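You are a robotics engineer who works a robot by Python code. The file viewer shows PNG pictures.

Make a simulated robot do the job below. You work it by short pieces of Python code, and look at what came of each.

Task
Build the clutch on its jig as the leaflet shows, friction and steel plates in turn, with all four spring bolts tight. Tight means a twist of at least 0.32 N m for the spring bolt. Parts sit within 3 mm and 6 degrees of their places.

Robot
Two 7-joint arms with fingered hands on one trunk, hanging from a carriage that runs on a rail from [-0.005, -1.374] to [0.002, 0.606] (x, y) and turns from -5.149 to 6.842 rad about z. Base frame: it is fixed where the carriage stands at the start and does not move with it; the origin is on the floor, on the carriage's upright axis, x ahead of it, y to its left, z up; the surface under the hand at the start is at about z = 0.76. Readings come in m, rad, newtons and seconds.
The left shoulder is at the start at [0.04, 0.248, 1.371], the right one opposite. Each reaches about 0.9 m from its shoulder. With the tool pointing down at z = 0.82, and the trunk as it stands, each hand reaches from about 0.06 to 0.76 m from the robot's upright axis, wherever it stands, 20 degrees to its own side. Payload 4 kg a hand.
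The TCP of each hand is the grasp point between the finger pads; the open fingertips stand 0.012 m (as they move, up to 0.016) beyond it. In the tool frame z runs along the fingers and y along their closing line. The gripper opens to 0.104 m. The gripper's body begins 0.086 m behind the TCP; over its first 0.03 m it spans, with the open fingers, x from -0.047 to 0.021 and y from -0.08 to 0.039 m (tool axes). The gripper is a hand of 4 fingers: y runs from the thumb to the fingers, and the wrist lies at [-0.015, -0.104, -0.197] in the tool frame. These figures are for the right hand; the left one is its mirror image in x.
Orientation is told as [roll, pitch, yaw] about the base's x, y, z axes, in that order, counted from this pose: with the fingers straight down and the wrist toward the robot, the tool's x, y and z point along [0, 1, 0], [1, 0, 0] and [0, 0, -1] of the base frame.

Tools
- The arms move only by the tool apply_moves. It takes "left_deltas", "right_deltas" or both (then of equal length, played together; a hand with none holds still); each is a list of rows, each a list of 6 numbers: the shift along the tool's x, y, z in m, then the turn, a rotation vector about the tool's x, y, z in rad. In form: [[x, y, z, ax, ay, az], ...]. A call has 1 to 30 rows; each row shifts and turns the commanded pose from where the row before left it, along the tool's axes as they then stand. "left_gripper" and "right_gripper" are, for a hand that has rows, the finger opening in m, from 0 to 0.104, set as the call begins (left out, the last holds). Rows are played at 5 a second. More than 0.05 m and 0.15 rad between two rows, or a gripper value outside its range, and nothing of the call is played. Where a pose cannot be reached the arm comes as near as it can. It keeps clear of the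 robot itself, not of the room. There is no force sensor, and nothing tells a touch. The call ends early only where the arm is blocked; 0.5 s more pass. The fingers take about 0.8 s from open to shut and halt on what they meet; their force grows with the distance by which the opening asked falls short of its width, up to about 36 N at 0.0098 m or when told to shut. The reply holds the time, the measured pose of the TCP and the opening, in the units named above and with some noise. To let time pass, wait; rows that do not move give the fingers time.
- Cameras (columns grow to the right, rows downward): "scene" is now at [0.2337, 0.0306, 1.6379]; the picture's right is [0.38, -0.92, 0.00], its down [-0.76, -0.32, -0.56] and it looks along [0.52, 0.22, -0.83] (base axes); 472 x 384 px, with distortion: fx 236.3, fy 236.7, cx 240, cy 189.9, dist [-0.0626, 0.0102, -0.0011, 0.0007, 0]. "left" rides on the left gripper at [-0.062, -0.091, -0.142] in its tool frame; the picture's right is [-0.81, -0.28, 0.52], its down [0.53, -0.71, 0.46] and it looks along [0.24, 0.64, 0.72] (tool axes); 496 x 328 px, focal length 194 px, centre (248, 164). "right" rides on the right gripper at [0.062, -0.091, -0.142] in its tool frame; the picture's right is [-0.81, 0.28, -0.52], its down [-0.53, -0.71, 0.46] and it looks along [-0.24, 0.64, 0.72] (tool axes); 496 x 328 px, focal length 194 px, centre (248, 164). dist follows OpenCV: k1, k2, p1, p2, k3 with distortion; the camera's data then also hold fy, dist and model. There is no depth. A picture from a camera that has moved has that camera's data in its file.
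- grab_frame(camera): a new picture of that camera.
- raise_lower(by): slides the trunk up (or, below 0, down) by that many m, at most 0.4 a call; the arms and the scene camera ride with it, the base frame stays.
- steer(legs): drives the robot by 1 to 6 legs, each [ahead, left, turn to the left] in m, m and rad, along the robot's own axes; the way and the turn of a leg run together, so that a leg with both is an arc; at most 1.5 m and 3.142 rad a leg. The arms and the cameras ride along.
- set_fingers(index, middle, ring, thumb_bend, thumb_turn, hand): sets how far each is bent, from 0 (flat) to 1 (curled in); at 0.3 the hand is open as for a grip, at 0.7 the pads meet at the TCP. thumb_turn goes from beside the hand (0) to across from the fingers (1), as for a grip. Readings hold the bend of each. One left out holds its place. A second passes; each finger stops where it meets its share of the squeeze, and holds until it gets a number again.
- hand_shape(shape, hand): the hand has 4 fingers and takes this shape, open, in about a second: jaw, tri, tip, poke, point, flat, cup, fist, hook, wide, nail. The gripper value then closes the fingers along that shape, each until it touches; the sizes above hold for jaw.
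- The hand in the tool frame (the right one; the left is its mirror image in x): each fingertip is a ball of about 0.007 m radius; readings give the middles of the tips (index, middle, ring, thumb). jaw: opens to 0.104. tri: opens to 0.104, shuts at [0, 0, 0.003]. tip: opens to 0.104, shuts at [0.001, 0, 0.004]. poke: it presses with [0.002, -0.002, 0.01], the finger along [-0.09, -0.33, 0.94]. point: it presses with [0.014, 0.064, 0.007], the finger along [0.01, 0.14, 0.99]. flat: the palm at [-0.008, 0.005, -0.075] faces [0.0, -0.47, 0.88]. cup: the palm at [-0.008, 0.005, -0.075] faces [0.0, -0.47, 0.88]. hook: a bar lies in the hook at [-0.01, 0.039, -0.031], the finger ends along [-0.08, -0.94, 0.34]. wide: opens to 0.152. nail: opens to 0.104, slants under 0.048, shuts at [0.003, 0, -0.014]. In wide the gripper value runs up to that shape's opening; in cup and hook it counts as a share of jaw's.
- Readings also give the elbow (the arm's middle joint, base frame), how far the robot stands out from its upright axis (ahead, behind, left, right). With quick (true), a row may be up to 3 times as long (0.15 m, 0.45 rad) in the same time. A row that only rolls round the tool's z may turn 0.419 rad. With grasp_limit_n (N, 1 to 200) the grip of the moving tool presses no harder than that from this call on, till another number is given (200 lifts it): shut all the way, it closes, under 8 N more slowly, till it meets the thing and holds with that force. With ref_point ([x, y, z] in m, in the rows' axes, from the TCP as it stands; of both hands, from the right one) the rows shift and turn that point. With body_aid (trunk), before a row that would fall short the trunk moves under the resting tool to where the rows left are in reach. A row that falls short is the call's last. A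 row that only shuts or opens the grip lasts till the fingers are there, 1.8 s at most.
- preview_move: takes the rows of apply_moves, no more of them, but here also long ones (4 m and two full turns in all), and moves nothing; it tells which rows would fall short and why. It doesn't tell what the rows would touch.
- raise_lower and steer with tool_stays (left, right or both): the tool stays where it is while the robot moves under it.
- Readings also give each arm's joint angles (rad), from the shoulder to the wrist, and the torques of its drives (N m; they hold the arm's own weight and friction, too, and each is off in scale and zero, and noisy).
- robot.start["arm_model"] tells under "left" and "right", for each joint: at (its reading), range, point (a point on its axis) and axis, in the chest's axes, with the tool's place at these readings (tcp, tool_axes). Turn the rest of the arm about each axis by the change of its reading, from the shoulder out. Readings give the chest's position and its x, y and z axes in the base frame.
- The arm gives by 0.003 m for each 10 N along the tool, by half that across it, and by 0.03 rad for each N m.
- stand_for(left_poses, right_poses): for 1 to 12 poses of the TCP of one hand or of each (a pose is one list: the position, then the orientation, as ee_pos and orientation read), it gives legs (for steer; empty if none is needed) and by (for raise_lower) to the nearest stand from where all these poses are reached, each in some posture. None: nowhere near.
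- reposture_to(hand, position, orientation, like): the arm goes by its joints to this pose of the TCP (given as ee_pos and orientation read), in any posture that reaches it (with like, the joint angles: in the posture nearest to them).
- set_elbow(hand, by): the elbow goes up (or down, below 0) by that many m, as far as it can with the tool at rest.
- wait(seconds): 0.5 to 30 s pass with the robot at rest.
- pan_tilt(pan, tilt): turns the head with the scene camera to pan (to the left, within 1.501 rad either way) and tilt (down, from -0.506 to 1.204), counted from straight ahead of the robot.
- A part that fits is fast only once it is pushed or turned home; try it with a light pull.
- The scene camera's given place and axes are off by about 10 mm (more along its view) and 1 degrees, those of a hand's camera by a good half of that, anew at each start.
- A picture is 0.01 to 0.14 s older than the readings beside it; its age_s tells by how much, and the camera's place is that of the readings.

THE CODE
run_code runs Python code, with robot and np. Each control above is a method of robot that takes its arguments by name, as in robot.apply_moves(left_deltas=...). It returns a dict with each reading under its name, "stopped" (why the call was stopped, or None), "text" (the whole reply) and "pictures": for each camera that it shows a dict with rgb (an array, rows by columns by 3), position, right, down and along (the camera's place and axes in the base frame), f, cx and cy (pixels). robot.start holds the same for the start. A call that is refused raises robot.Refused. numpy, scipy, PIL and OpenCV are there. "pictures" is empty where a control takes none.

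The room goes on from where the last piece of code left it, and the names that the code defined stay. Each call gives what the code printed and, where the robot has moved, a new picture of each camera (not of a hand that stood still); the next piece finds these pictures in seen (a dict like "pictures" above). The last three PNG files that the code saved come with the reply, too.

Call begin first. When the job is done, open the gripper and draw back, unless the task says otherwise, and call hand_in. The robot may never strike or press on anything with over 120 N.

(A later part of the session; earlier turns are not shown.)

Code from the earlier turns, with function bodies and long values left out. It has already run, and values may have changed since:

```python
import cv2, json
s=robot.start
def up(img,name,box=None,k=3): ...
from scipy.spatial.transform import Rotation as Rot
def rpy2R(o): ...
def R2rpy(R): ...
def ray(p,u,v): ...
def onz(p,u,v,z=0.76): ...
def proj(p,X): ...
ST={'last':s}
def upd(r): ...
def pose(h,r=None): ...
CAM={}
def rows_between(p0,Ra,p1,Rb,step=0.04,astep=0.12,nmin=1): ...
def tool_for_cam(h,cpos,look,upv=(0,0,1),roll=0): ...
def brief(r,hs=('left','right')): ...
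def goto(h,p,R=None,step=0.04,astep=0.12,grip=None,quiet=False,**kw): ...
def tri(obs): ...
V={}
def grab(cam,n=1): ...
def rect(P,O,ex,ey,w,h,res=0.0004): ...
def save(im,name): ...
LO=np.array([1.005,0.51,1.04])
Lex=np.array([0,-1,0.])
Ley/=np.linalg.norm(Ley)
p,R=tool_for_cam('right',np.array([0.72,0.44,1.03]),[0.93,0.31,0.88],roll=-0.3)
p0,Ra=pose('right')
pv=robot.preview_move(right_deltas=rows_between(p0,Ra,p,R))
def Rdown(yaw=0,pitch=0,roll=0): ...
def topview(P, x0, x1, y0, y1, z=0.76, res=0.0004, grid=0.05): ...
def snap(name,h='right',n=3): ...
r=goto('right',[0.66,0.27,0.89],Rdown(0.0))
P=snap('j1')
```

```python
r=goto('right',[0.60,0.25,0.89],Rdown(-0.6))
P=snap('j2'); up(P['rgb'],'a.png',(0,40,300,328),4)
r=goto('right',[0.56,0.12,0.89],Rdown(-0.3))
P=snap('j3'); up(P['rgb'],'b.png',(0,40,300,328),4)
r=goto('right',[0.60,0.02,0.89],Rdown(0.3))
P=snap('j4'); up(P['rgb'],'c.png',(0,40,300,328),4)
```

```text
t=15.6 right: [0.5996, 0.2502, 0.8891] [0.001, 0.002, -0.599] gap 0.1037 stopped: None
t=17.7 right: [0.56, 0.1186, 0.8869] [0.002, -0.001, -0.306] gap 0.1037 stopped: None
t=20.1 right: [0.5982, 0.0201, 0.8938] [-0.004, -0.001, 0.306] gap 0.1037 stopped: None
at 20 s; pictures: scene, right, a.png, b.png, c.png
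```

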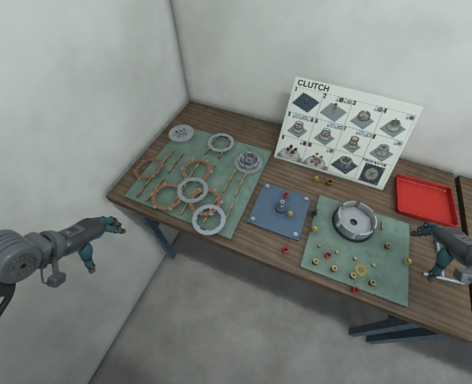

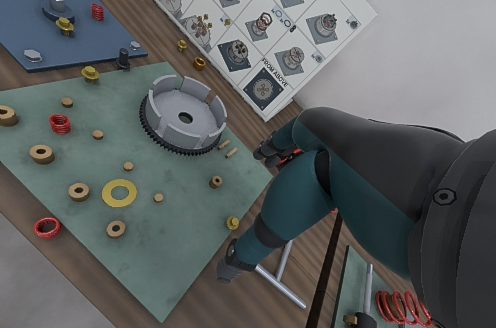

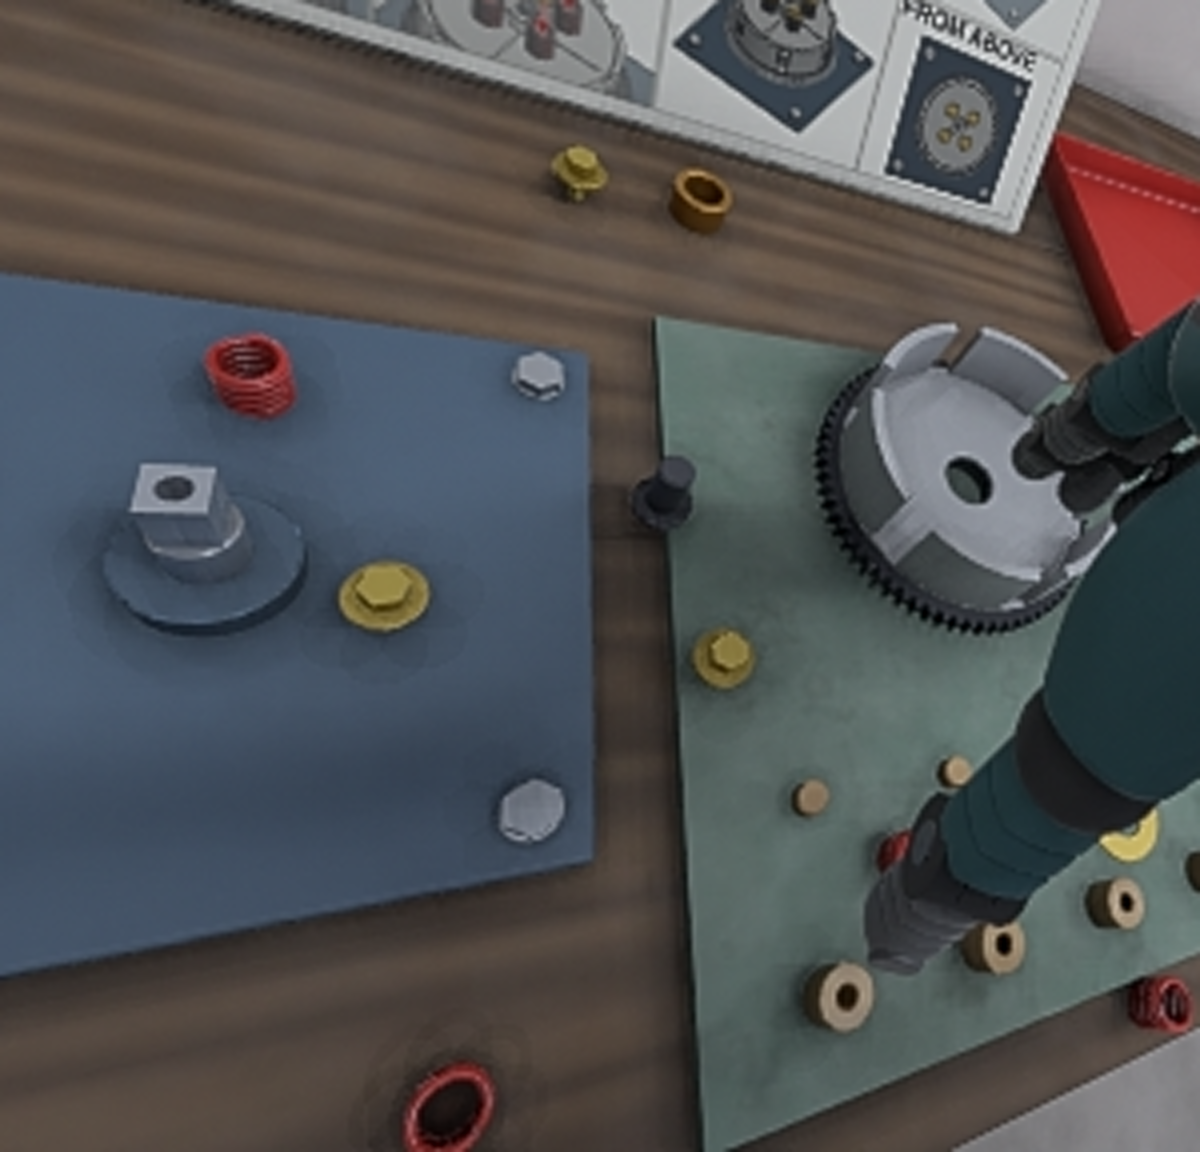

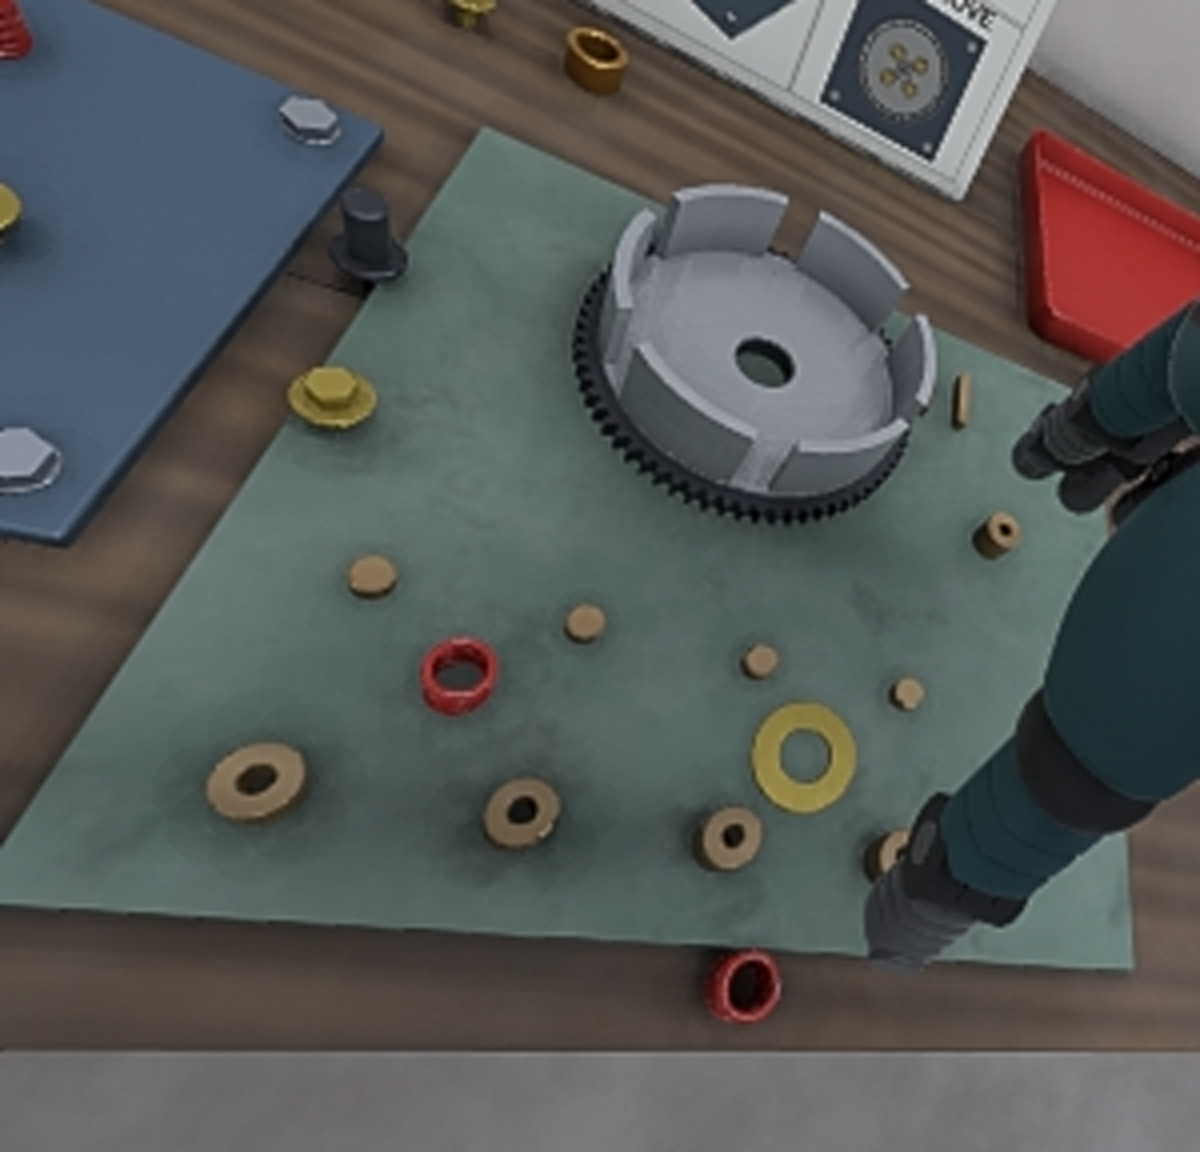

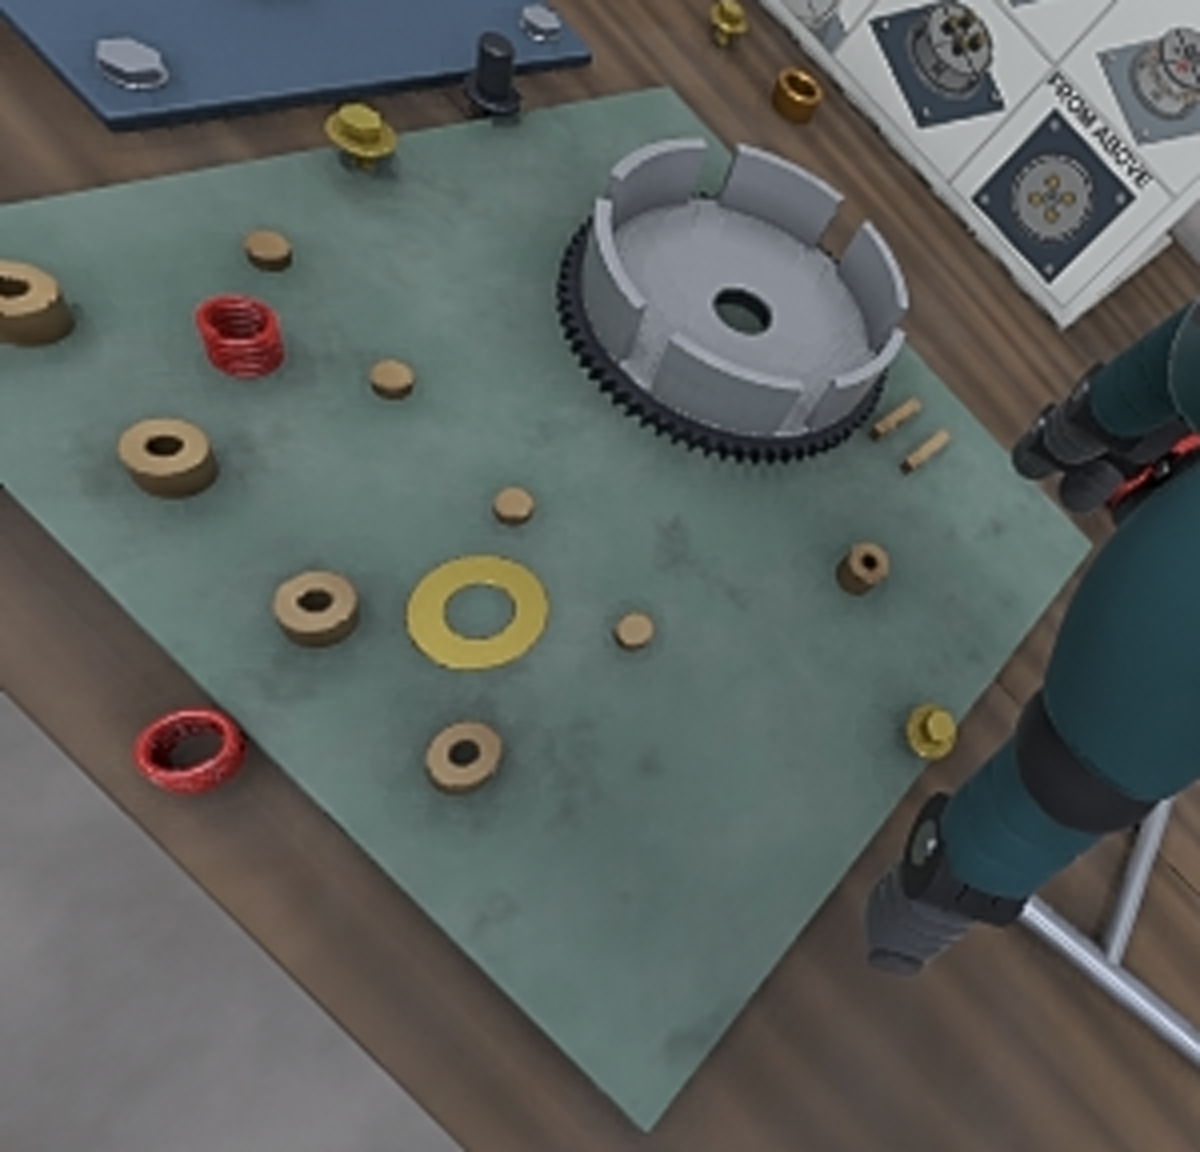

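```python
for i in range(5):
    r=upd(robot.wait(seconds=0.5)); print(r['right_ee_pos'],r['right_orientation'],r['right_joint angles'],r['right_joint torques'])
for i in range(4):
    P=robot.grab_frame(camera='right')['pictures']['right']; print(P['position'],P['along'])
for i in range(5):
    r=upd(robot.apply_moves(right_deltas=[[0,0,0,0,0,0]])); print(r['time_s'],r['right_ee_pos'],r['right_orientation'])
print(r['text']); print(r.keys())
```

```text
[0.5984, 0.0198, 0.8939] [-0.004, -0.001, 0.306] [0.785, 1.075, -0.845, 1.716, 1.087, -0.991, 0.236] [13.78, 7.6, 8.9, 2.62, -0.09, 0.57, 0.08]
[0.5984, 0.0198, 0.8939] [-0.004, -0.001, 0.306] [0.785, 1.075, -0.845, 1.716, 1.087, -0.991, 0.236] [13.67, 7.27, 8.85, 2.68, -0.11, 0.6, 0.07]
[0.5984, 0.0198, 0.8939] [-0.004, -0.001, 0.306] [0.785, 1.075, -0.845, 1.716, 1.087, -0.991, 0.236] [13.62, 7.25, 8.8, 2.62, -0.14, 0.59, 0.09]
[0.5984, 0.0198, 0.8939] [-0.004, -0.001, 0.306] [0.785, 1.075, -0.845, 1.716, 1.087, -0.991, 0.236] [13.67, 7.33, 8.96, 2.61, -0.12, 0.6, 0.08]
[0.5984, 0.0198, 0.8939] [-0.004, -0.001, 0.306] [0.785, 1.075, -0.845, 1.716, 1.087, -0.991, 0.236] [13.51, 7.29, 8.86, 2.6, -0.13, 0.6, 0.08]
[0.4912 0.0514 1.0347] [ 0.6893 -0.0406 -0.7233]
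[0.4912 0.0514 1.0347] [ 0.6893 -0.0406 -0.7233]
[0.4912 0.0514 1.0347] [ 0.6893 -0.0406 -0.7233]
[0.4912 0.0514 1.0347] [ 0.6893 -0.0406 -0.7233]
22.9 [0.5984, 0.0198, 0.8939] [-0.004, -0.001, 0.306]
23.2 [0.5984, 0.0198, 0.8939] [-0.004, -0.001, 0.306]
23.5 [0.5984, 0.0198, 0.8939] [-0.004, -0.001, 0.306]
23.8 [0.5984, 0.0198, 0.8939] [-0.004, -0.001, 0.306]
24.1 [0.5984, 0.0198, 0.8939] [-0.004, -0.001, 0.306]
time_s: 24.1
left_ee_pos: [0.3072, 0.7764, 0.8858]
left_orientation: [0.001, 0.0, 0.002]
left_finger_gap: 0.1037
left_shape: jaw
left_bend: [0.3, 0.3, 0.3, 0.3, 0.97]
left_fingertips: [[-0.0053, 0.0582, 0.0026], [0.011, 0.0594, 0.0042], [0.0277, 0.0595, 0.0], [0.0006, -0.0603, 0.0023]]
left_joint angles: [-0.841, 0.569, 0.778, 2.501, 0.897, -1.215, 0.084]
left_joint torques: [-0.77, 5.51, 5.16, 4.96, -0.07, 0.72, -0.02]
left_elbow: [-0.1387, 0.796, 1.0013]
right_ee_pos: [0.5984, 0.0198, 0.8939]
right_orientation: [-0.004, -0.001, 0.306]
right_finger_gap: 0.1037
right_shape: jaw
right_bend: [0.3, 0.3, 0.3, 0.3, 0.97]
right_fingertips: [[0.0058, 0.0584, 0.0035], [-0.0109, 0.06, 0.0042], [-0.0285, 0.059, -0.0002], [-0.0001, -0.0594, 0.0022]]
right_joint angles: [0.785, 1.075, -0.845, 1.716, 1.087, -0.991, 0.236]
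right_joint torques: [13.52, 7.22, 8.88, 2.58, -0.1, 0.61, 0.08]
right_elbow: [0.1809, -0.1713, 1.0814]
right joints allow a turn about the tool's z of: [2.967, -2.793]
trunk travel left (down, up): [-0.313, 0.45]
robot x, y, heading: [0.0019, 0.3552, 0.002]
stands out: [0.674, 0.212, 0.521, 0.601]
chest position: [0.0005, 0.3542, 1.1904]
chest axes: [[1.0, 0.0019, 0.0], [-0.0019, 1.0, 0.0], [0.0, 0.0, 1.0]]
head pan, tilt: [0.393, 0.974]
dict_keys(['stopped', 'text', 'time_s', 'left_ee_pos', 'left_orientation', 'left_finger_gap', 'left_shape', 'left_bend', 'left_fingertips', 'left_joint angles', 'left_joint torques', 'left_elbow', 'right_ee_pos', 'right_orientation', 'right_finger_gap', 'right_shape', 'right_bend', 'right_fingertips', 'right_joint angles', 'right_joint torques', 'right_elbow', "right joints allow a turn about the tool's z of", 'trunk travel left (down, up)', 'robot x, y, heading', 'stands out', 'chest position', 'chest axes', 'head pan, tilt', 'pictures'])
at 24 s; pictures: scene
```

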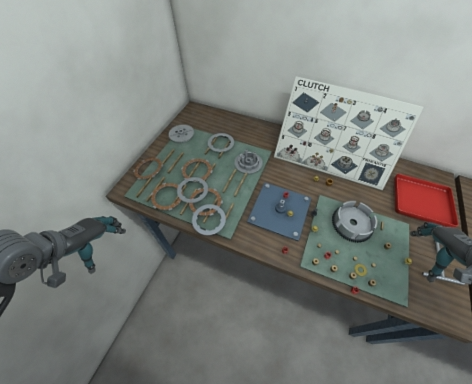

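```python
AM=s['arm_model']
def fk(h,r):
    m=AM[h]; q=np.array(r[h+'_joint angles'])-np.array(m['at'])
    T=np.eye(4)
    for i in range(7):
        a=np.array(m['axis'][i]);a=a/np.linalg.norm(a);pt=np.array(m['point'][i])
        Ti=np.eye(4);Ti[:3,:3]=Rot.from_rotvec(a*q[i]).as_matrix();Ti[:3,3]=pt-Ti[:3,:3]@pt
        T=T@Ti
    Rc=np.array(r['chest axes']).T; pc=np.array(r['chest position'])
    p=T[:3,:3]@np.array(m['tcp'])+T[:3,3]; R=T[:3,:3]@np.array(m['tool_axes']).T
    return pc+Rc@p,Rc@R
def show(r,h='right'):
    pf,Rf=fk(h,r); print(r['time_s'],r[h+'_ee_pos'],r[h+'_orientation'],'fk',pf.round(4),R2rpy(Rf).round(4),r['chest position'])
show(r)
for d in ([0,0,-0.01],[0,0,0.01],[0,0,-0.01],[0,0,0.01],[0.01,0,0],[-0.01,0,0],[-0.01,0,0],[0.01,0,0],[0,0.01,0],[0,-0.01,0],[0.001,0,0],[0.001,0,0],[0.001,0,0],[-0.001,0,0],[-0.001,0,0],[-0.001,0,0]):
    r=upd(robot.apply_moves(right_deltas=[d+[0,0,0]])); print(d,end=' ');show(r)
r=upd(robot.wait(seconds=0.5));show(r)
```

```text
24.1 [0.5984, 0.0198, 0.8939] [-0.004, -0.001, 0.306] fk [0.5969 0.0208 0.8923] [-0.0031 -0.001   0.3053] [0.0005, 0.3542, 1.1904]
[0, 0, -0.01] 25.5 [0.599, 0.0189, 0.9026] [-0.004, -0.001, 0.306] fk [0.5983 0.0206 0.9025] [-4.200e-03  2.000e-04  3.046e-01] [0.0006, 0.3542, 1.1904]
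[0, 0, 0.01] 26.0 [0.5979, 0.0204, 0.8933] [-0.004, -0.001, 0.306] fk [0.5982 0.0222 0.8941] [-0.0028 -0.0014  0.3054] [0.0005, 0.3543, 1.1904]
[0, 0, -0.01] 26.7 [0.5978, 0.02, 0.9032] [-0.004, -0.001, 0.306] fk [0.5978 0.0216 0.9035] [-0.0037 -0.001   0.3068] [0.0006, 0.3542, 1.1904]
[0, 0, 0.01] 27.3 [0.5981, 0.0201, 0.8937] [-0.004, -0.001, 0.306] fk [0.5974 0.0208 0.8934] [-3.000e-03  3.000e-04  3.046e-01] [0.0004, 0.3543, 1.1904]
[0.01, 0, 0] 28.0 [0.5962, 0.0276, 0.8947] [-0.006, -0.001, 0.306] fk [0.596  0.0282 0.8932] [-0.0045 -0.0014  0.3056] [0.0011, 0.3519, 1.1918]
[-0.01, 0, 0] 28.7 [0.5998, 0.02, 0.8938] [-0.004, -0.001, 0.306] fk [0.5996 0.0184 0.893 ] [-0.0039 -0.0004  0.3051] [0.0011, 0.352, 1.1918]
[-0.01, 0, 0] 29.3 [0.6023, 0.0094, 0.895] [-0.004, -0.001, 0.306] fk [0.6024 0.01   0.895 ] [-0.0025 -0.0022  0.307 ] [0.0012, 0.3518, 1.1918]
[0.01, 0, 0] 30.0 [0.6004, 0.0191, 0.8948] [-0.004, -0.001, 0.306] fk [0.5995 0.0183 0.8939] [-0.0042 -0.0013  0.3037] [0.0011, 0.352, 1.1918]
[0, 0.01, 0] 30.8 [0.6087, 0.0224, 0.8934] [-0.004, 0.0, 0.306] fk [0.6087 0.023  0.8939] [-0.0031 -0.0019  0.3055] [0.001, 0.3519, 1.1918]
[0, -0.01, 0] 31.5 [0.598, 0.0202, 0.8937] [-0.004, -0.003, 0.306] fk [0.5989 0.0204 0.8949] [-0.0028 -0.0038  0.3062] [0.0014, 0.352, 1.1918]
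[0.001, 0, 0] 32.2 [0.5978, 0.021, 0.8941] [-0.004, -0.001, 0.306] fk [0.5984 0.0203 0.8948] [-0.0038 -0.0033  0.3052] [0.0011, 0.352, 1.1918]
[0.001, 0, 0] 32.4 [0.5978, 0.0208, 0.8941] [-0.004, -0.001, 0.306] fk [0.5979 0.0203 0.8937] [-0.0032 -0.0015  0.3052] [0.0012, 0.352, 1.1918]
[0.001, 0, 0] 32.9 [0.5988, 0.0231, 0.8926] [-0.004, -0.001, 0.306] fk [0.5983 0.0216 0.8936] [-0.0043 -0.001   0.3051] [0.0012, 0.3521, 1.1918]
[-0.001, 0, 0] 33.2 [0.5988, 0.0232, 0.8926] [-0.004, -0.001, 0.306] fk [0.5985 0.0223 0.8933] [-0.0031 -0.0011  0.3056] [0.0011, 0.352, 1.1918]
[-0.001, 0, 0] 33.8 [0.6007, 0.0208, 0.8931] [-0.004, -0.001, 0.306] fk [0.5999 0.0203 0.894 ] [-0.0033 -0.003   0.3053] [0.0011, 0.352, 1.1918]
[-0.001, 0, 0] 34.3 [0.5989, 0.0209, 0.8946] [-0.004, -0.001, 0.306] fk [0.5988 0.02   0.8944] [-0.0034 -0.0032  0.3065] [0.0011, 0.352, 1.1918]
34.8 [0.5989, 0.0209, 0.8945] [-0.004, -0.001, 0.306] fk [0.5988 0.02   0.8944] [-0.0034 -0.0032  0.3065] [0.0011, 0.352, 1.1918]
at 35 s; pictures: scene
```

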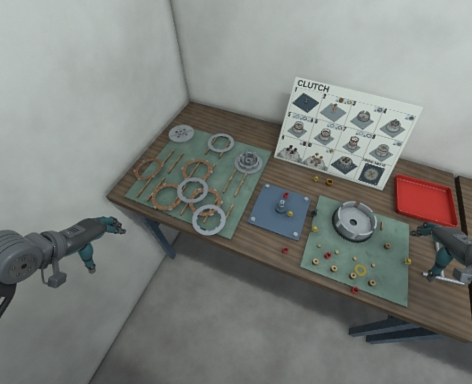

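```python
CMD={}
def resync(h):
    CMD[h]=pose(h)
resync('left');resync('right')
CMD['right']=(np.array([0.5988,0.0200,0.8938]),rpy2R([-0.004,-0.001,0.306]))
def play(h,rows,grip=None,**kw):
    r=None
    for i in range(0,len(rows),30):
        a={h+'_deltas':rows[i:i+30]}
        if grip is not None: a[h+'_gripper']=float(grip)
        r=upd(robot.apply_moves(**a,**kw))
        if r['stopped']:
            print('STOPPED',r['stopped']); resync(h); return r
        p,R=CMD[h]
        for w in rows[i:i+30]:
            p=p+R@np.array(w[:3]); R=R@Rot.from_rotvec(w[3:]).as_matrix()
        CMD[h]=(p,R)
    return r
def err(h):
    p,R=pose(h); return (p-CMD[h][0])*1000, Rot.from_matrix(R@CMD[h][1].T).as_rotvec()*1000
def goto(h,p,R=None,step=0.04,astep=0.12,grip=None,quiet=False,check=True,nmin=1,**kw):
    p0,Ra=CMD[h]
    if R is None: R=Ra
    if p is None: p=p0
    rows=rows_between(p0,Ra,np.array(p,float),R,step,astep,nmin)
    if check:
        pv=robot.preview_move(**{h+'_deltas':rows_between(p0,Ra,np.array(p,float),R,max(step,0.03),max(astep,0.12))[:30]})
        if 'every row is in reach' not in pv['text']:
            raise RuntimeError(pv['text'])
    r=play(h,rows,grip,**kw)
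    if not quiet or r['stopped']:
        e,a=err(h); print(f"t={r['time_s']} {h} {r[h+'_ee_pos']} {r[h+'_orientation']} gap {r[h+'_finger_gap']} err mm {e.round(1)} mrad {a.round(0)}")
    return r
def snap(name,h='right',n=3):
    P=grab(h,n); P['hand']=h
    if h in CMD:
        P['cmd']=CMD[h]; P['rd']=ST['last']
    V[name]=P; return P
views=[([0.58,0.10,0.90],Rdown(0.0,0,0.35)),([0.60,0.12,0.90],Rdown(-0.5,-0.35,0)),([0.56,0.16,0.90],Rdown(-1.0,0,0)),([0.60,0.20,0.90],Rdown(-0.6,0.3,0)),
([0.58,0.28,0.90],Rdown(-0.9,-0.2,0.2)),([0.62,0.22,0.90],Rdown(-0.2,0,-0.3)),([0.68,0.20,0.90],Rdown(0.5,0,0)),([0.70,0.15,0.90],Rdown(0.9,0,0)),([0.66,0.10,0.90],Rdown(0.6,0.2,0.2)),([0.62,0.1,0.95],Rdown(0.1,-0.2,0))]
for i,(p,R) in enumerate(views):
    try:
        goto('right',p,R); upd(robot.wait(seconds=0.5)); snap(f'c{i}')
    except RuntimeError as e: print(i,e)
ims=[V[f'c{i}']['rgb'] for i in range(10) if f'c{i}' in V]
while len(ims)%3: ims.append(ims[0]*0)
save(np.vstack([np.hstack(ims[i:i+3]) for i in range(0,len(ims),3)]),'a.png')
```

```text
t=36.1 right [0.581, 0.1002, 0.9003] [0.355, 0.005, -0.001] gap 0.1037 err mm [1.  0.2 0.3] mrad [ 5.  5. -1.]
t=38.5 right [0.6007, 0.1184, 0.9014] [-0.001, -0.348, -0.5] gap 0.1037 err mm [ 0.7 -1.6  1.4] mrad [ 0.  2. -0.]
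t=40.7 right [0.5585, 0.1599, 0.8994] [-0.003, 0.003, -1.001] gap 0.1037 err mm [-1.5 -0.1 -0.6] mrad [ 1.  4. -1.]
t=42.8 right [0.6012, 0.1992, 0.8996] [-0.003, 0.303, -0.6] gap 0.1037 err mm [ 1.2 -0.8 -0.4] mrad [-1.  4.  1.]
t=44.9 right [0.5808, 0.2781, 0.8991] [0.201, -0.196, -0.905] gap 0.1037 err mm [ 0.8 -1.9 -0.9] mrad [ 4.  2. -5.]
t=47.2 right [0.6216, 0.2201, 0.9007] [-0.304, 0.006, -0.2] gap 0.1037 err mm [1.6 0.1 0.7] mrad [-3.  7.  0.]
t=49.6 right [0.6807, 0.1991, 0.9005] [0.006, 0.006, 0.503] gap 0.1037 err mm [ 0.7 -0.9  0.5] mrad [2. 8. 3.]
t=51.3 right [0.7, 0.15, 0.8992] [0.007, 0.0, 0.897] gap 0.1037 err mm [-0.  -0.  -0.8] mrad [ 4.  5. -3.]
t=53.1 right [0.6607, 0.0996, 0.9008] [0.208, 0.202, 0.597] gap 0.1037 err mm [ 0.7 -0.4  0.8] mrad [ 5.  6. -5.]
t=55.3 right [0.6217, 0.0983, 0.9501] [0.002, -0.195, 0.092] gap 0.1037 err mm [ 1.7 -1.7  0.1] mrad [ 1.  5. -8.]
at 56 s; pictures: scene, right, a.png
```

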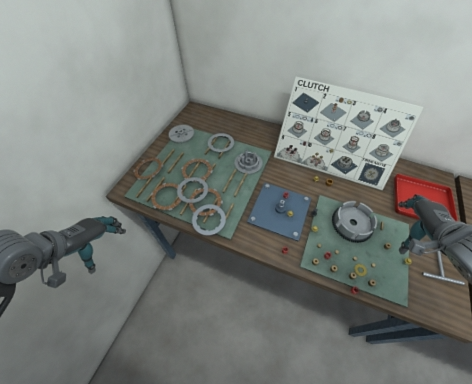

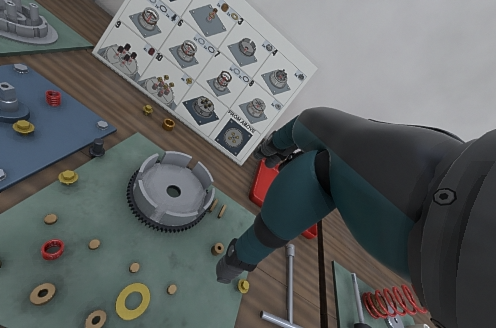

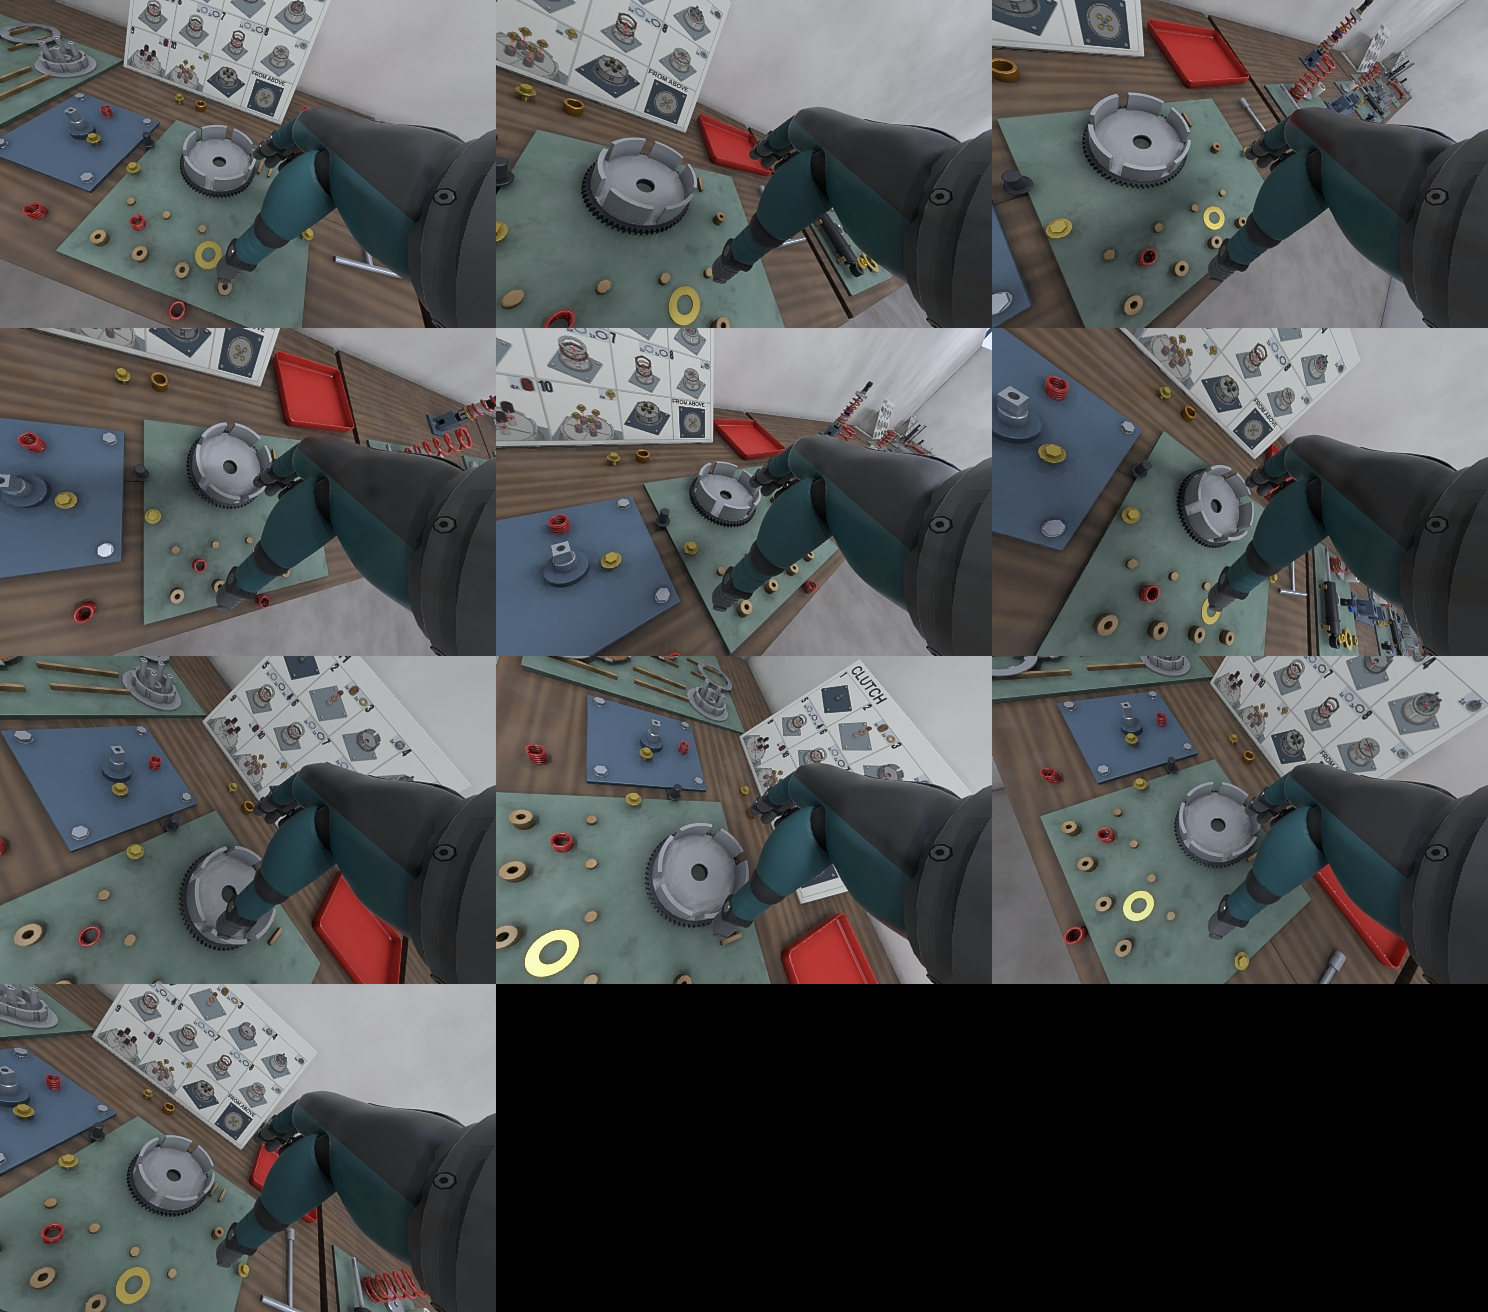

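```python
from scipy.optimize import least_squares
from scipy.ndimage import map_coordinates, gaussian_filter
def px(X,Y,x0=0,y0=40,k=4): return ((X+0.5)/k-0.5+x0,(Y+0.5)/k-0.5+y0)
man={'j3':dict(peg1=(372,575),peg2=(586,622),peg3=(760,660),peg4=(907,692),hold1=(257,778),hold2=(522,810),hold3=(733,835),washer=(805,756),bhole=(765,362),phold=(1004,529),jBR=(308,116),matBL=(485,128),matFR=(1133,968),bolt2=(330,382),pusher=(365,202),bush=(595,44),sprA=(459,670),sprB=(748,986)),
'j4':dict(peg1=(267,246),peg2=(391,376),peg3=(513,503),peg4=(634,629),hold1=(10,288),hold2=(163,445),hold3=(314,600),hold4=(463,752),washer=(479,610),bhole=(742,310),phold=(870,562),jBR=(540,18),jFR=(128,58),matBL=(668,87),matFR=(648,1132),bolt2=(360,115),pusher=(495,44),bush=(797,84),bolt3=(728,10),sprA=(236,317),sprB=(183,751)),
'j2':dict(peg1=(812,796),peg2=(956,770),hold1=(847,996),hold2=(1003,944),hold3=(1126,902),jBR=(540,372),jFR=(533,812),shaft=(173,488),bhole=(969,480),matBL=(656,318),bolt1=(383,582),bolt2=(731,649),bolt3=(581,156),pusher=(677,471),bush=(702,188),sprC=(248,361)),
'j1':dict(shaft=(441,459),jBL=(388,258),jBR=(762,493),jFR=(504,882),peg1=(752,1035),peg2=(916,1104),bolt1=(532,603),bolt2=(764,822),bolt3=(894,346),pusher=(816,625),bush=(979,404),sprC=(566,392),matBL=(881,491))}
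obs={}
for vn,d in man.items():
    for n,xy in d.items(): obs.setdefault(n,[]).append((V[vn],*px(*xy)))
X0={}
for n,o in obs.items():
    if len(o)>1:
        X0[n],e=tri(o); print(n,X0[n].round(4),e)
```

```text
peg1 [0.5848 0.2554 0.7752] [[-1.0, -0.7], [0.4, 0.5], [-0.0, 1.0], [0.9, -0.4]]
peg2 [0.5844 0.2005 0.7743] [[-1.0, -0.6], [0.6, 0.5], [0.0, 1.0], [0.9, -0.5]]
peg3 [0.5826 0.1453 0.7766] [[0.0, -0.1], [-0.1, 0.0]]
peg4 [0.5825 0.0905 0.7752] [[-0.0, -0.0], [-0.0, -0.0]]
hold1 [0.5289 0.2555 0.7837] [[-0.8, -0.7], [0.9, 0.5], [0.3, 0.7]]
hold2 [0.5283 0.2008 0.7834] [[-0.8, -0.5], [0.9, 0.4], [0.4, 0.6]]
hold3 [0.5278 0.1458 0.7831] [[-0.7, -0.4], [1.0, 0.1], [0.4, 0.6]]
washer [0.5555 0.1237 0.7718] [[0.0, -0.1], [-0.1, 0.1]]
bhole [0.7033 0.1675 0.7799] [[-0.4, -0.5], [0.4, 0.2], [0.1, 0.5]]
phold [0.6598 0.0544 0.7822] [[0.0, -0.2], [-0.1, 0.1]]
jBR [0.7384 0.3318 0.7753] [[-0.8, -0.5], [-0.2, 0.3], [-0.2, 0.8], [1.1, -0.6]]
matBL [0.7758 0.2908 0.768 ] [[-0.8, -0.2], [-0.2, 0.4], [-0.0, 0.8], [1.1, -0.8]]
matFR [ 0.4995 -0.0142  0.7663] [[0.0, 0.3], [0.3, -0.4]]
bolt2 [0.6305 0.2814 0.792 ] [[-0.8, -0.8], [0.1, 0.5], [-0.1, 0.9], [0.8, -0.4]]
pusher [0.6886 0.2952 0.8003] [[-1.0, -0.1], [0.2, 0.2], [-0.0, 0.6], [0.8, -0.5]]
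bush [0.8443 0.2699 0.7773] [[-0.4, 0.1], [0.4, -0.2], [-0.0, 1.0], [0.4, -0.5]]
sprA [0.5588 0.2246 0.7912] [[0.2, -0.7], [-0.7, 0.3]]
sprB [0.4902 0.132  0.7777] [[-0.1, 0.7], [0.8, -0.5]]
jFR [0.5947 0.3333 0.7757] [[-0.3, -0.1], [-0.3, 0.4], [0.7, -0.4]]
bolt3 [0.8384 0.3188 0.7823] [[0.5, -0.5], [-0.5, 1.4], [0.5, -0.3]]
shaft [0.6622 0.4008 0.8298] [[0.3, 0.5], [0.0, -0.4]]
bolt1 [0.6495 0.3669 0.8076] [[0.3, 0.4], [0.0, -0.4]]
sprC [0.7115 0.3982 0.8059] [[0.2, 0.2], [0.0, -0.2]]
at 56 s; pictures: none, as the robot has not moved
```

```python
# hand mask for right camera (open jaw)
HM=np.zeros((328,496),np.uint8)
cv2.fillPoly(HM,[np.array([(248,150),(275,122),(300,103),(335,102),(420,122),(496,122),(496,328),(420,328),(405,282),(340,222),(325,218),(282,252),(252,275),(235,290),(212,282),(212,258),(230,232),(256,210),(275,175),(262,172)])],1)
def samp(img,uv):
    return np.stack([map_coordinates(img[...,c],[uv[:,1],uv[:,0]],order=3,mode='nearest',prefilter=False) for c in range(img.shape[2])],1)
def fimg(P):
    if 'f32' not in P:
        from scipy.ndimage import spline_filter
        P['f32']=np.stack([spline_filter(P['rgb'][...,c].astype(float),3) for c in range(3)],2)
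    return P['f32']
def circ_pts(c,r,th): return np.stack([c[0]+r*np.cos(th),c[1]+r*np.sin(th),np.full_like(th,c[2])],1)
def fit_circle(P,c,r,w=(1,1,1),search=0.003,band=0.0012,fixr=False,n=48,th=None,mask=None):
    # w: colour weights; inside minus outside is positive
    I=fimg(P); w=np.array(w,float); c=np.array(c,float)
    if th is None: th=np.linspace(0,2*np.pi,n,endpoint=False)
    d=0.0006
    if search>0:
        g=np.arange(-search,search+1e-9,0.0005); best=None
        G=np.array([(a,b,0) for a in g for b in g])
        pi=(circ_pts(c,r-d,th)[None]+G[:,None]).reshape(-1,3); po=(circ_pts(c,r+d,th)[None]+G[:,None]).reshape(-1,3)
        sc=((samp(I,proj(P,pi))-samp(I,proj(P,po)))@w).reshape(len(G),-1)
        sc=np.sign(sc)*np.sqrt(np.abs(sc))
        c=c+G[sc.mean(1).argmax()]
    for it in range(3):
        rs=np.linspace(-band,band,25)
        pts=np.stack([circ_pts(c,r+x,th) for x in rs],1).reshape(-1,3)
        pr=(samp(I,proj(P,pts))@w).reshape(len(th),-1)
        gr=-(pr[:,2:]-pr[:,:-2]); k=gr.argmax(1); gm=gr.max(1)
        ok=(k>0)&(k<gr.shape[1]-1)&(gm>0.25*np.median(gm))&(gm>0)
        kk=np.clip(k,1,gr.shape[1]-2); i=np.arange(len(th))
        den=gr[i,kk-1]-2*gr[i,kk]+gr[i,kk+1]; off=np.where(den<0,0.5*(gr[i,kk-1]-gr[i,kk+1])/np.where(den<0,den,1),0)
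        e=rs[kk+1]+off*(rs[1]-rs[0])
        if ok.sum()<6: return None
        A=np.stack([np.cos(th),np.sin(th)]+([] if fixr else [np.ones_like(th)]),1)[ok]
        so=least_squares(lambda x:(A@x-e[ok])*1000,np.zeros(A.shape[1]),loss='soft_l1',f_scale=0.15)
        c[:2]+=so.x[:2]
        if not fixr: r+=so.x[2]
    return dict(c=c,r=r,rms=float(np.sqrt(np.mean(so.fun**2))),frac=ok.mean(),g=float(np.median(gm)),uv=proj(P,c)[0])
def visible(P,c,r):
    uv=proj(P,circ_pts(c,r,np.linspace(0,6.28,12)))
    if (np.array(c)-P['position'])@P['along']<0.02: return False
    if uv[:,0].min()<2 or uv[:,1].min()<2 or uv[:,0].max()>493 or uv[:,1].max()>325: return False
    return not HM[uv[:,1].astype(int),uv[:,0].astype(int)].any()
X0['hold4']=np.array([0.5275,0.0908,0.783]); X0['jBL']=onz(V['j1'],*px(388,258),0.776)
feat={}
for n in ('peg1','peg2','peg3','peg4'): feat[n]=(0.0055,(1,0,-0.3))
for n in ('hold1','hold2','hold3','hold4'): feat[n]=(0.0036,(-1,-0.5,0))
feat['washer']=(0.0175,(1,0.5,-1)); feat['shaft']=(0.0035,(-1,-1,-1)); feat['bhole']=(0.0115,(-1,-1,-1))
for n in('jBR','jFR','jBL'): feat[n]=(0.007,(1,0.5,0))
cal=['j1','j2','j3','j4']+[f'c{i}' for i in range(10)]
def detect(VV,search):
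    O=[]
    for n,(r_,w) in feat.items():
        rr=[]
        for vn in cal:
            P=VV[vn]
            if not visible(P,X0[n],r_+0.003): continue
            f=fit_circle(P,X0[n],r_,w,search=search)
            if f and f['frac']>0.7 and f['rms']<0.45: O.append((vn,n,f['uv'])); rr.append(f['r'])
        print(n,len(rr),np.round(np.array(rr)*1000,1))
    return O
O=detect(V,0.005)
```

```text
peg1 12 [5.  4.9 5.1 5.3 5.  4.9 4.8 5.1 4.9 5.  4.9 5.1]
peg2 12 [5.  5.1 5.2 5.  5.2 5.1 4.9 4.9 5.  5.  4.9 5.1]
peg3 8 [5.  5.  5.  5.1 4.9 4.9 4.8 5.1]
peg4 5 [5.3 5.  5.  4.8 5.1]
hold1 8 [3.4 3.2 3.3 3.2 3.4 3.3 3.2 3.1]
hold2 8 [3.4 3.3 3.3 3.2 3.3 3.3 3.1 3.4]
hold3 6 [3.  3.2 3.3 3.3 3.1 3.3]
hold4 4 [3.  3.4 3.1 3.3]
washer 6 [17.4 17.5 17.4 17.6 17.7 17.5]
shaft 6 [2.8 2.9 3.9 2.9 2.9 2.7]
bhole 12 [11.9 11.9 11.9 11.8 12.1 12.1 12.  12.  11.9 12.2 12.1 12. ]
jBR 12 [6.8 6.9 6.8 6.9 6.8 6.9 6.9 6.8 6.8 6.9 6.8 7. ]
jFR 10 [7.7 7.5 6.9 6.8 6.9 6.9 6.9 6.9 6.9 6.9]
jBL 6 [6.8 7.1 7.  6.9 7.  7. ]
at 56 s; pictures: none, as the robot has not moved
```

```python
def camR(P): 
    C=np.stack([P['right'],P['down'],P['along']],1); U,_,Vt=np.linalg.svd(C); return U@Vt
def corrected(P,cp,dv=None):
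    C=camR(P); o=np.array(P['position'])
    if dv is not None:
        h=P.get('hand','right'); tcp=o-C@CAM[h][1].T@CAM[h][0]
        D=Rot.from_rotvec(dv[3:]).as_matrix(); o=tcp+dv[:3]+D@(o-tcp); C=D@C
    o=o+C@cp[:3]; C=C@Rot.from_rotvec(cp[3:6]).as_matrix()
    Q=dict(P); Q.update(position=o,right=C[:,0],down=C[:,1],along=C[:,2],f=P['f']+cp[6],cx=P['cx']+cp[7],cy=P['cy']+cp[8])
    return Q
def bundle(O,X0,sig=0.15,cp0=None,fixcp=False):
    vs=sorted({o[0] for o in O}); fs=sorted({o[1] for o in O})
    byv={v:([fs.index(o[1]) for o in O if o[0]==v],np.array([o[2] for o in O if o[0]==v])) for v in vs}
    x0=np.concatenate([np.zeros(9) if cp0 is None else cp0,np.zeros(6*len(vs)),np.concatenate([X0[f] for f in fs])])
    def res(x):
        cp=x[:9];dv=x[9:9+6*len(vs)].reshape(-1,6);X=x[9+6*len(vs):].reshape(-1,3)
        out=[cp[:3]/0.006,cp[3:6]/0.012,[cp[6]/0.5],(cp[7:]+0.5)/0.5,(dv[:,:3]/0.0006).ravel(),(dv[:,3:]/0.001).ravel()]
        for i,v in enumerate(vs):
            idx,uv=byv[v]; e=(proj(corrected(V[v],cp,dv[i]),X[idx])-uv).ravel()/sig
            out.append(np.sign(e)*np.sqrt(8*(np.sqrt(1+e*e/4)-1)))
        return np.concatenate(out)
    so=least_squares(res,x0,x_scale='jac')
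    x=so.x; cov=np.linalg.inv(so.jac.T@so.jac)
    print('rms',np.sqrt(np.mean(so.fun[9+6*len(vs):]**2))*sig,'cp',x[:9].round(4),'sd',np.sqrt(np.diag(cov))[:9].round(4))
    dv=x[9:9+6*len(vs)].reshape(-1,6); print('view err sd',dv.std(0).round(4))
    return x[:9],dict(zip(vs,dv)),dict(zip(fs,x[9+6*len(vs):].reshape(-1,3)))
cp,dv,XF=bundle(O,X0)
X0.update(XF)
for n in ('peg1','peg2','peg3','peg4'): feat[n]=(0.005,(1,0,-0.3))
feat['shaft']=(0.0029,(-1,-1,-1)); feat['bhole']=(0.012,(-1,-1,-1))
VC={v:corrected(V[v],cp,dv.get(v)) for v in cal}
O=detect(VC,0.0005)
cp,dv,XF=bundle(O,X0,cp0=cp); X0.update(XF)
for n,x in XF.items(): print(n,x.round(4))
for v in dv: print(v,(dv[v]*1000).round(1))
```

```text
rms 0.1514452271477312 cp [-1.100e-03  1.500e-03 -8.000e-04  3.800e-03  4.400e-03 -9.100e-03
  1.560e-02  4.590e-02 -9.392e-01] sd [0.0006 0.0006 0.0009 0.0017 0.0017 0.0017 0.2915 0.2691 0.2318]
view err sd [0.0005 0.0004 0.0003 0.0003 0.0003 0.0006]
peg1 12 [5.1 4.9 5.1 5.2 5.  4.9 4.8 5.1 4.9 5.  4.9 5.1]
peg2 11 [5.1 5.2 5.  5.2 5.1 4.9 4.9 5.  5.  4.9 5.1]
peg3 8 [5.  5.1 5.  5.1 4.9 4.9 4.8 5.1]
peg4 5 [5.3 5.  5.  4.8 5.1]
hold1 8 [3.4 3.2 3.3 3.2 3.4 3.4 3.2 3.1]
hold2 8 [3.4 3.2 3.2 3.2 3.3 3.3 3.1 3.4]
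hold3 6 [3.1 3.2 3.2 3.3 3.2 3.3]
hold4 4 [3.1 3.4 3.2 3.3]
washer 6 [17.6 17.7 17.6 17.7 17.8 17.6]
shaft 8 [3.  3.  3.  3.  3.1 2.9 2.8 2.8]
bhole 12 [12.  11.9 11.9 11.8 12.1 12.1 12.1 12.  12.  12.2 12.1 12. ]
jBR 12 [6.8 6.9 6.8 6.9 6.8 6.9 6.9 6.8 6.9 6.9 6.8 6.9]
jFR 10 [7.7 7.5 6.9 6.8 6.9 6.9 6.9 6.9 6.9 6.9]
jBL 6 [6.8 7.  7.  6.9 7.  6.9]
rms 0.08219623138015267 cp [-1.000e-03  2.000e-03 -7.000e-04  4.600e-03  3.300e-03 -8.000e-03
 -4.000e-03 -1.829e-01 -7.808e-01] sd [0.0006 0.0006 0.0009 0.0016 0.0017 0.0016 0.2886 0.2656 0.2273]
view err sd [0.0005 0.0004 0.0003 0.0003 0.0003 0.0006]
bhole [0.7019 0.1662 0.7785]
hold1 [0.5266 0.2539 0.782 ]
hold2 [0.5264 0.1988 0.7819]
hold3 [0.5261 0.1436 0.7817]
hold4 [0.5259 0.0885 0.7817]
jBL [0.7372 0.4748 0.775 ]
jBR [0.7371 0.3313 0.7741]
jFR [0.593  0.3319 0.774 ]
peg1 [0.5827 0.2537 0.774 ]
peg2 [0.5824 0.1985 0.7743]
peg3 [0.5822 0.1435 0.7742]
peg4 [0.5819 0.0882 0.7741]
shaft [0.6652 0.4036 0.8159]
washer [0.5553 0.1218 0.7687]
c0 [-0.4  0.1  0.1  0.4  0.   0.7]
c1 [ 0.3 -0.8 -0.3 -0.2  0.1 -0.5]
c2 [-0.5  0.8  0.2  0.3 -0.  -0.3]
c3 [ 0.8 -0.1 -0.3 -0.2 -0.4  0.3]
c4 [-0.2 -0.3 -0.3  0.2  0.  -0.4]
c5 [ 0.1  0.6 -0.4 -0.   0.1  1. ]
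c6 [ 0.2 -0.1  0.5  0.3 -0.3  0.7]
c7 [ 0.   0.1 -0.1  0.1  0.1 -0.6]
c8 [-0.9 -0.4 -0.1 -0.1  0.4 -0.4]
c9 [-0.  -0.2 -0.1 -0.8  0.5  0. ]
j1 [ 0.1  0.3  0.4 -0.1 -0.2  0.2]
j2 [-0.7 -0.3 -0.2 -0.   0.2 -0.8]
j3 [ 0.7  0.3  0.5  0.2 -0.4 -0.9]
j4 [ 0.6  0.1 -0.1 -0.  -0.   0.8]
at 56 s; pictures: none, as the robot has not moved
```

```python
CP={'right':cp.copy(),'left':np.zeros(9)}
LM={n:(XF[n].copy(),feat[n][0],feat[n][1]) for n in XF}
for n in ('jBR','jFR','jBL'): LM[n]=(XF[n].copy(),0.0069,feat[n][1])
for n in ('hold1','hold2','hold3','hold4'): LM[n]=(XF[n].copy(),0.0033,feat[n][1])
P=V['s1']
for uv in [(100,380),(130,320),(160,263)]: print(onz(P,*uv,0).round(3))
P=V['s0']
for uv in [(45,380),(90,310),(128,255)]: print(onz(P,*uv,0).round(3))
up(V['s1']['rgb'],'a.png',None,3)
r=upd(robot.pan_tilt(pan=0.5,tilt=0.8)); P=grab('scene',4); up(P['rgb'],'b.png',None,3); V['s2']=P
```

```text
[-0.215  1.011  0.   ]
[ 0.097  1.036 -0.   ]
[0.464 1.057 0.   ]
[-0.374  0.983  0.   ]
[0.03  0.991 0.   ]
[0.432 0.984 0.   ]
at 57 s; pictures: scene, a.png, b.png
```

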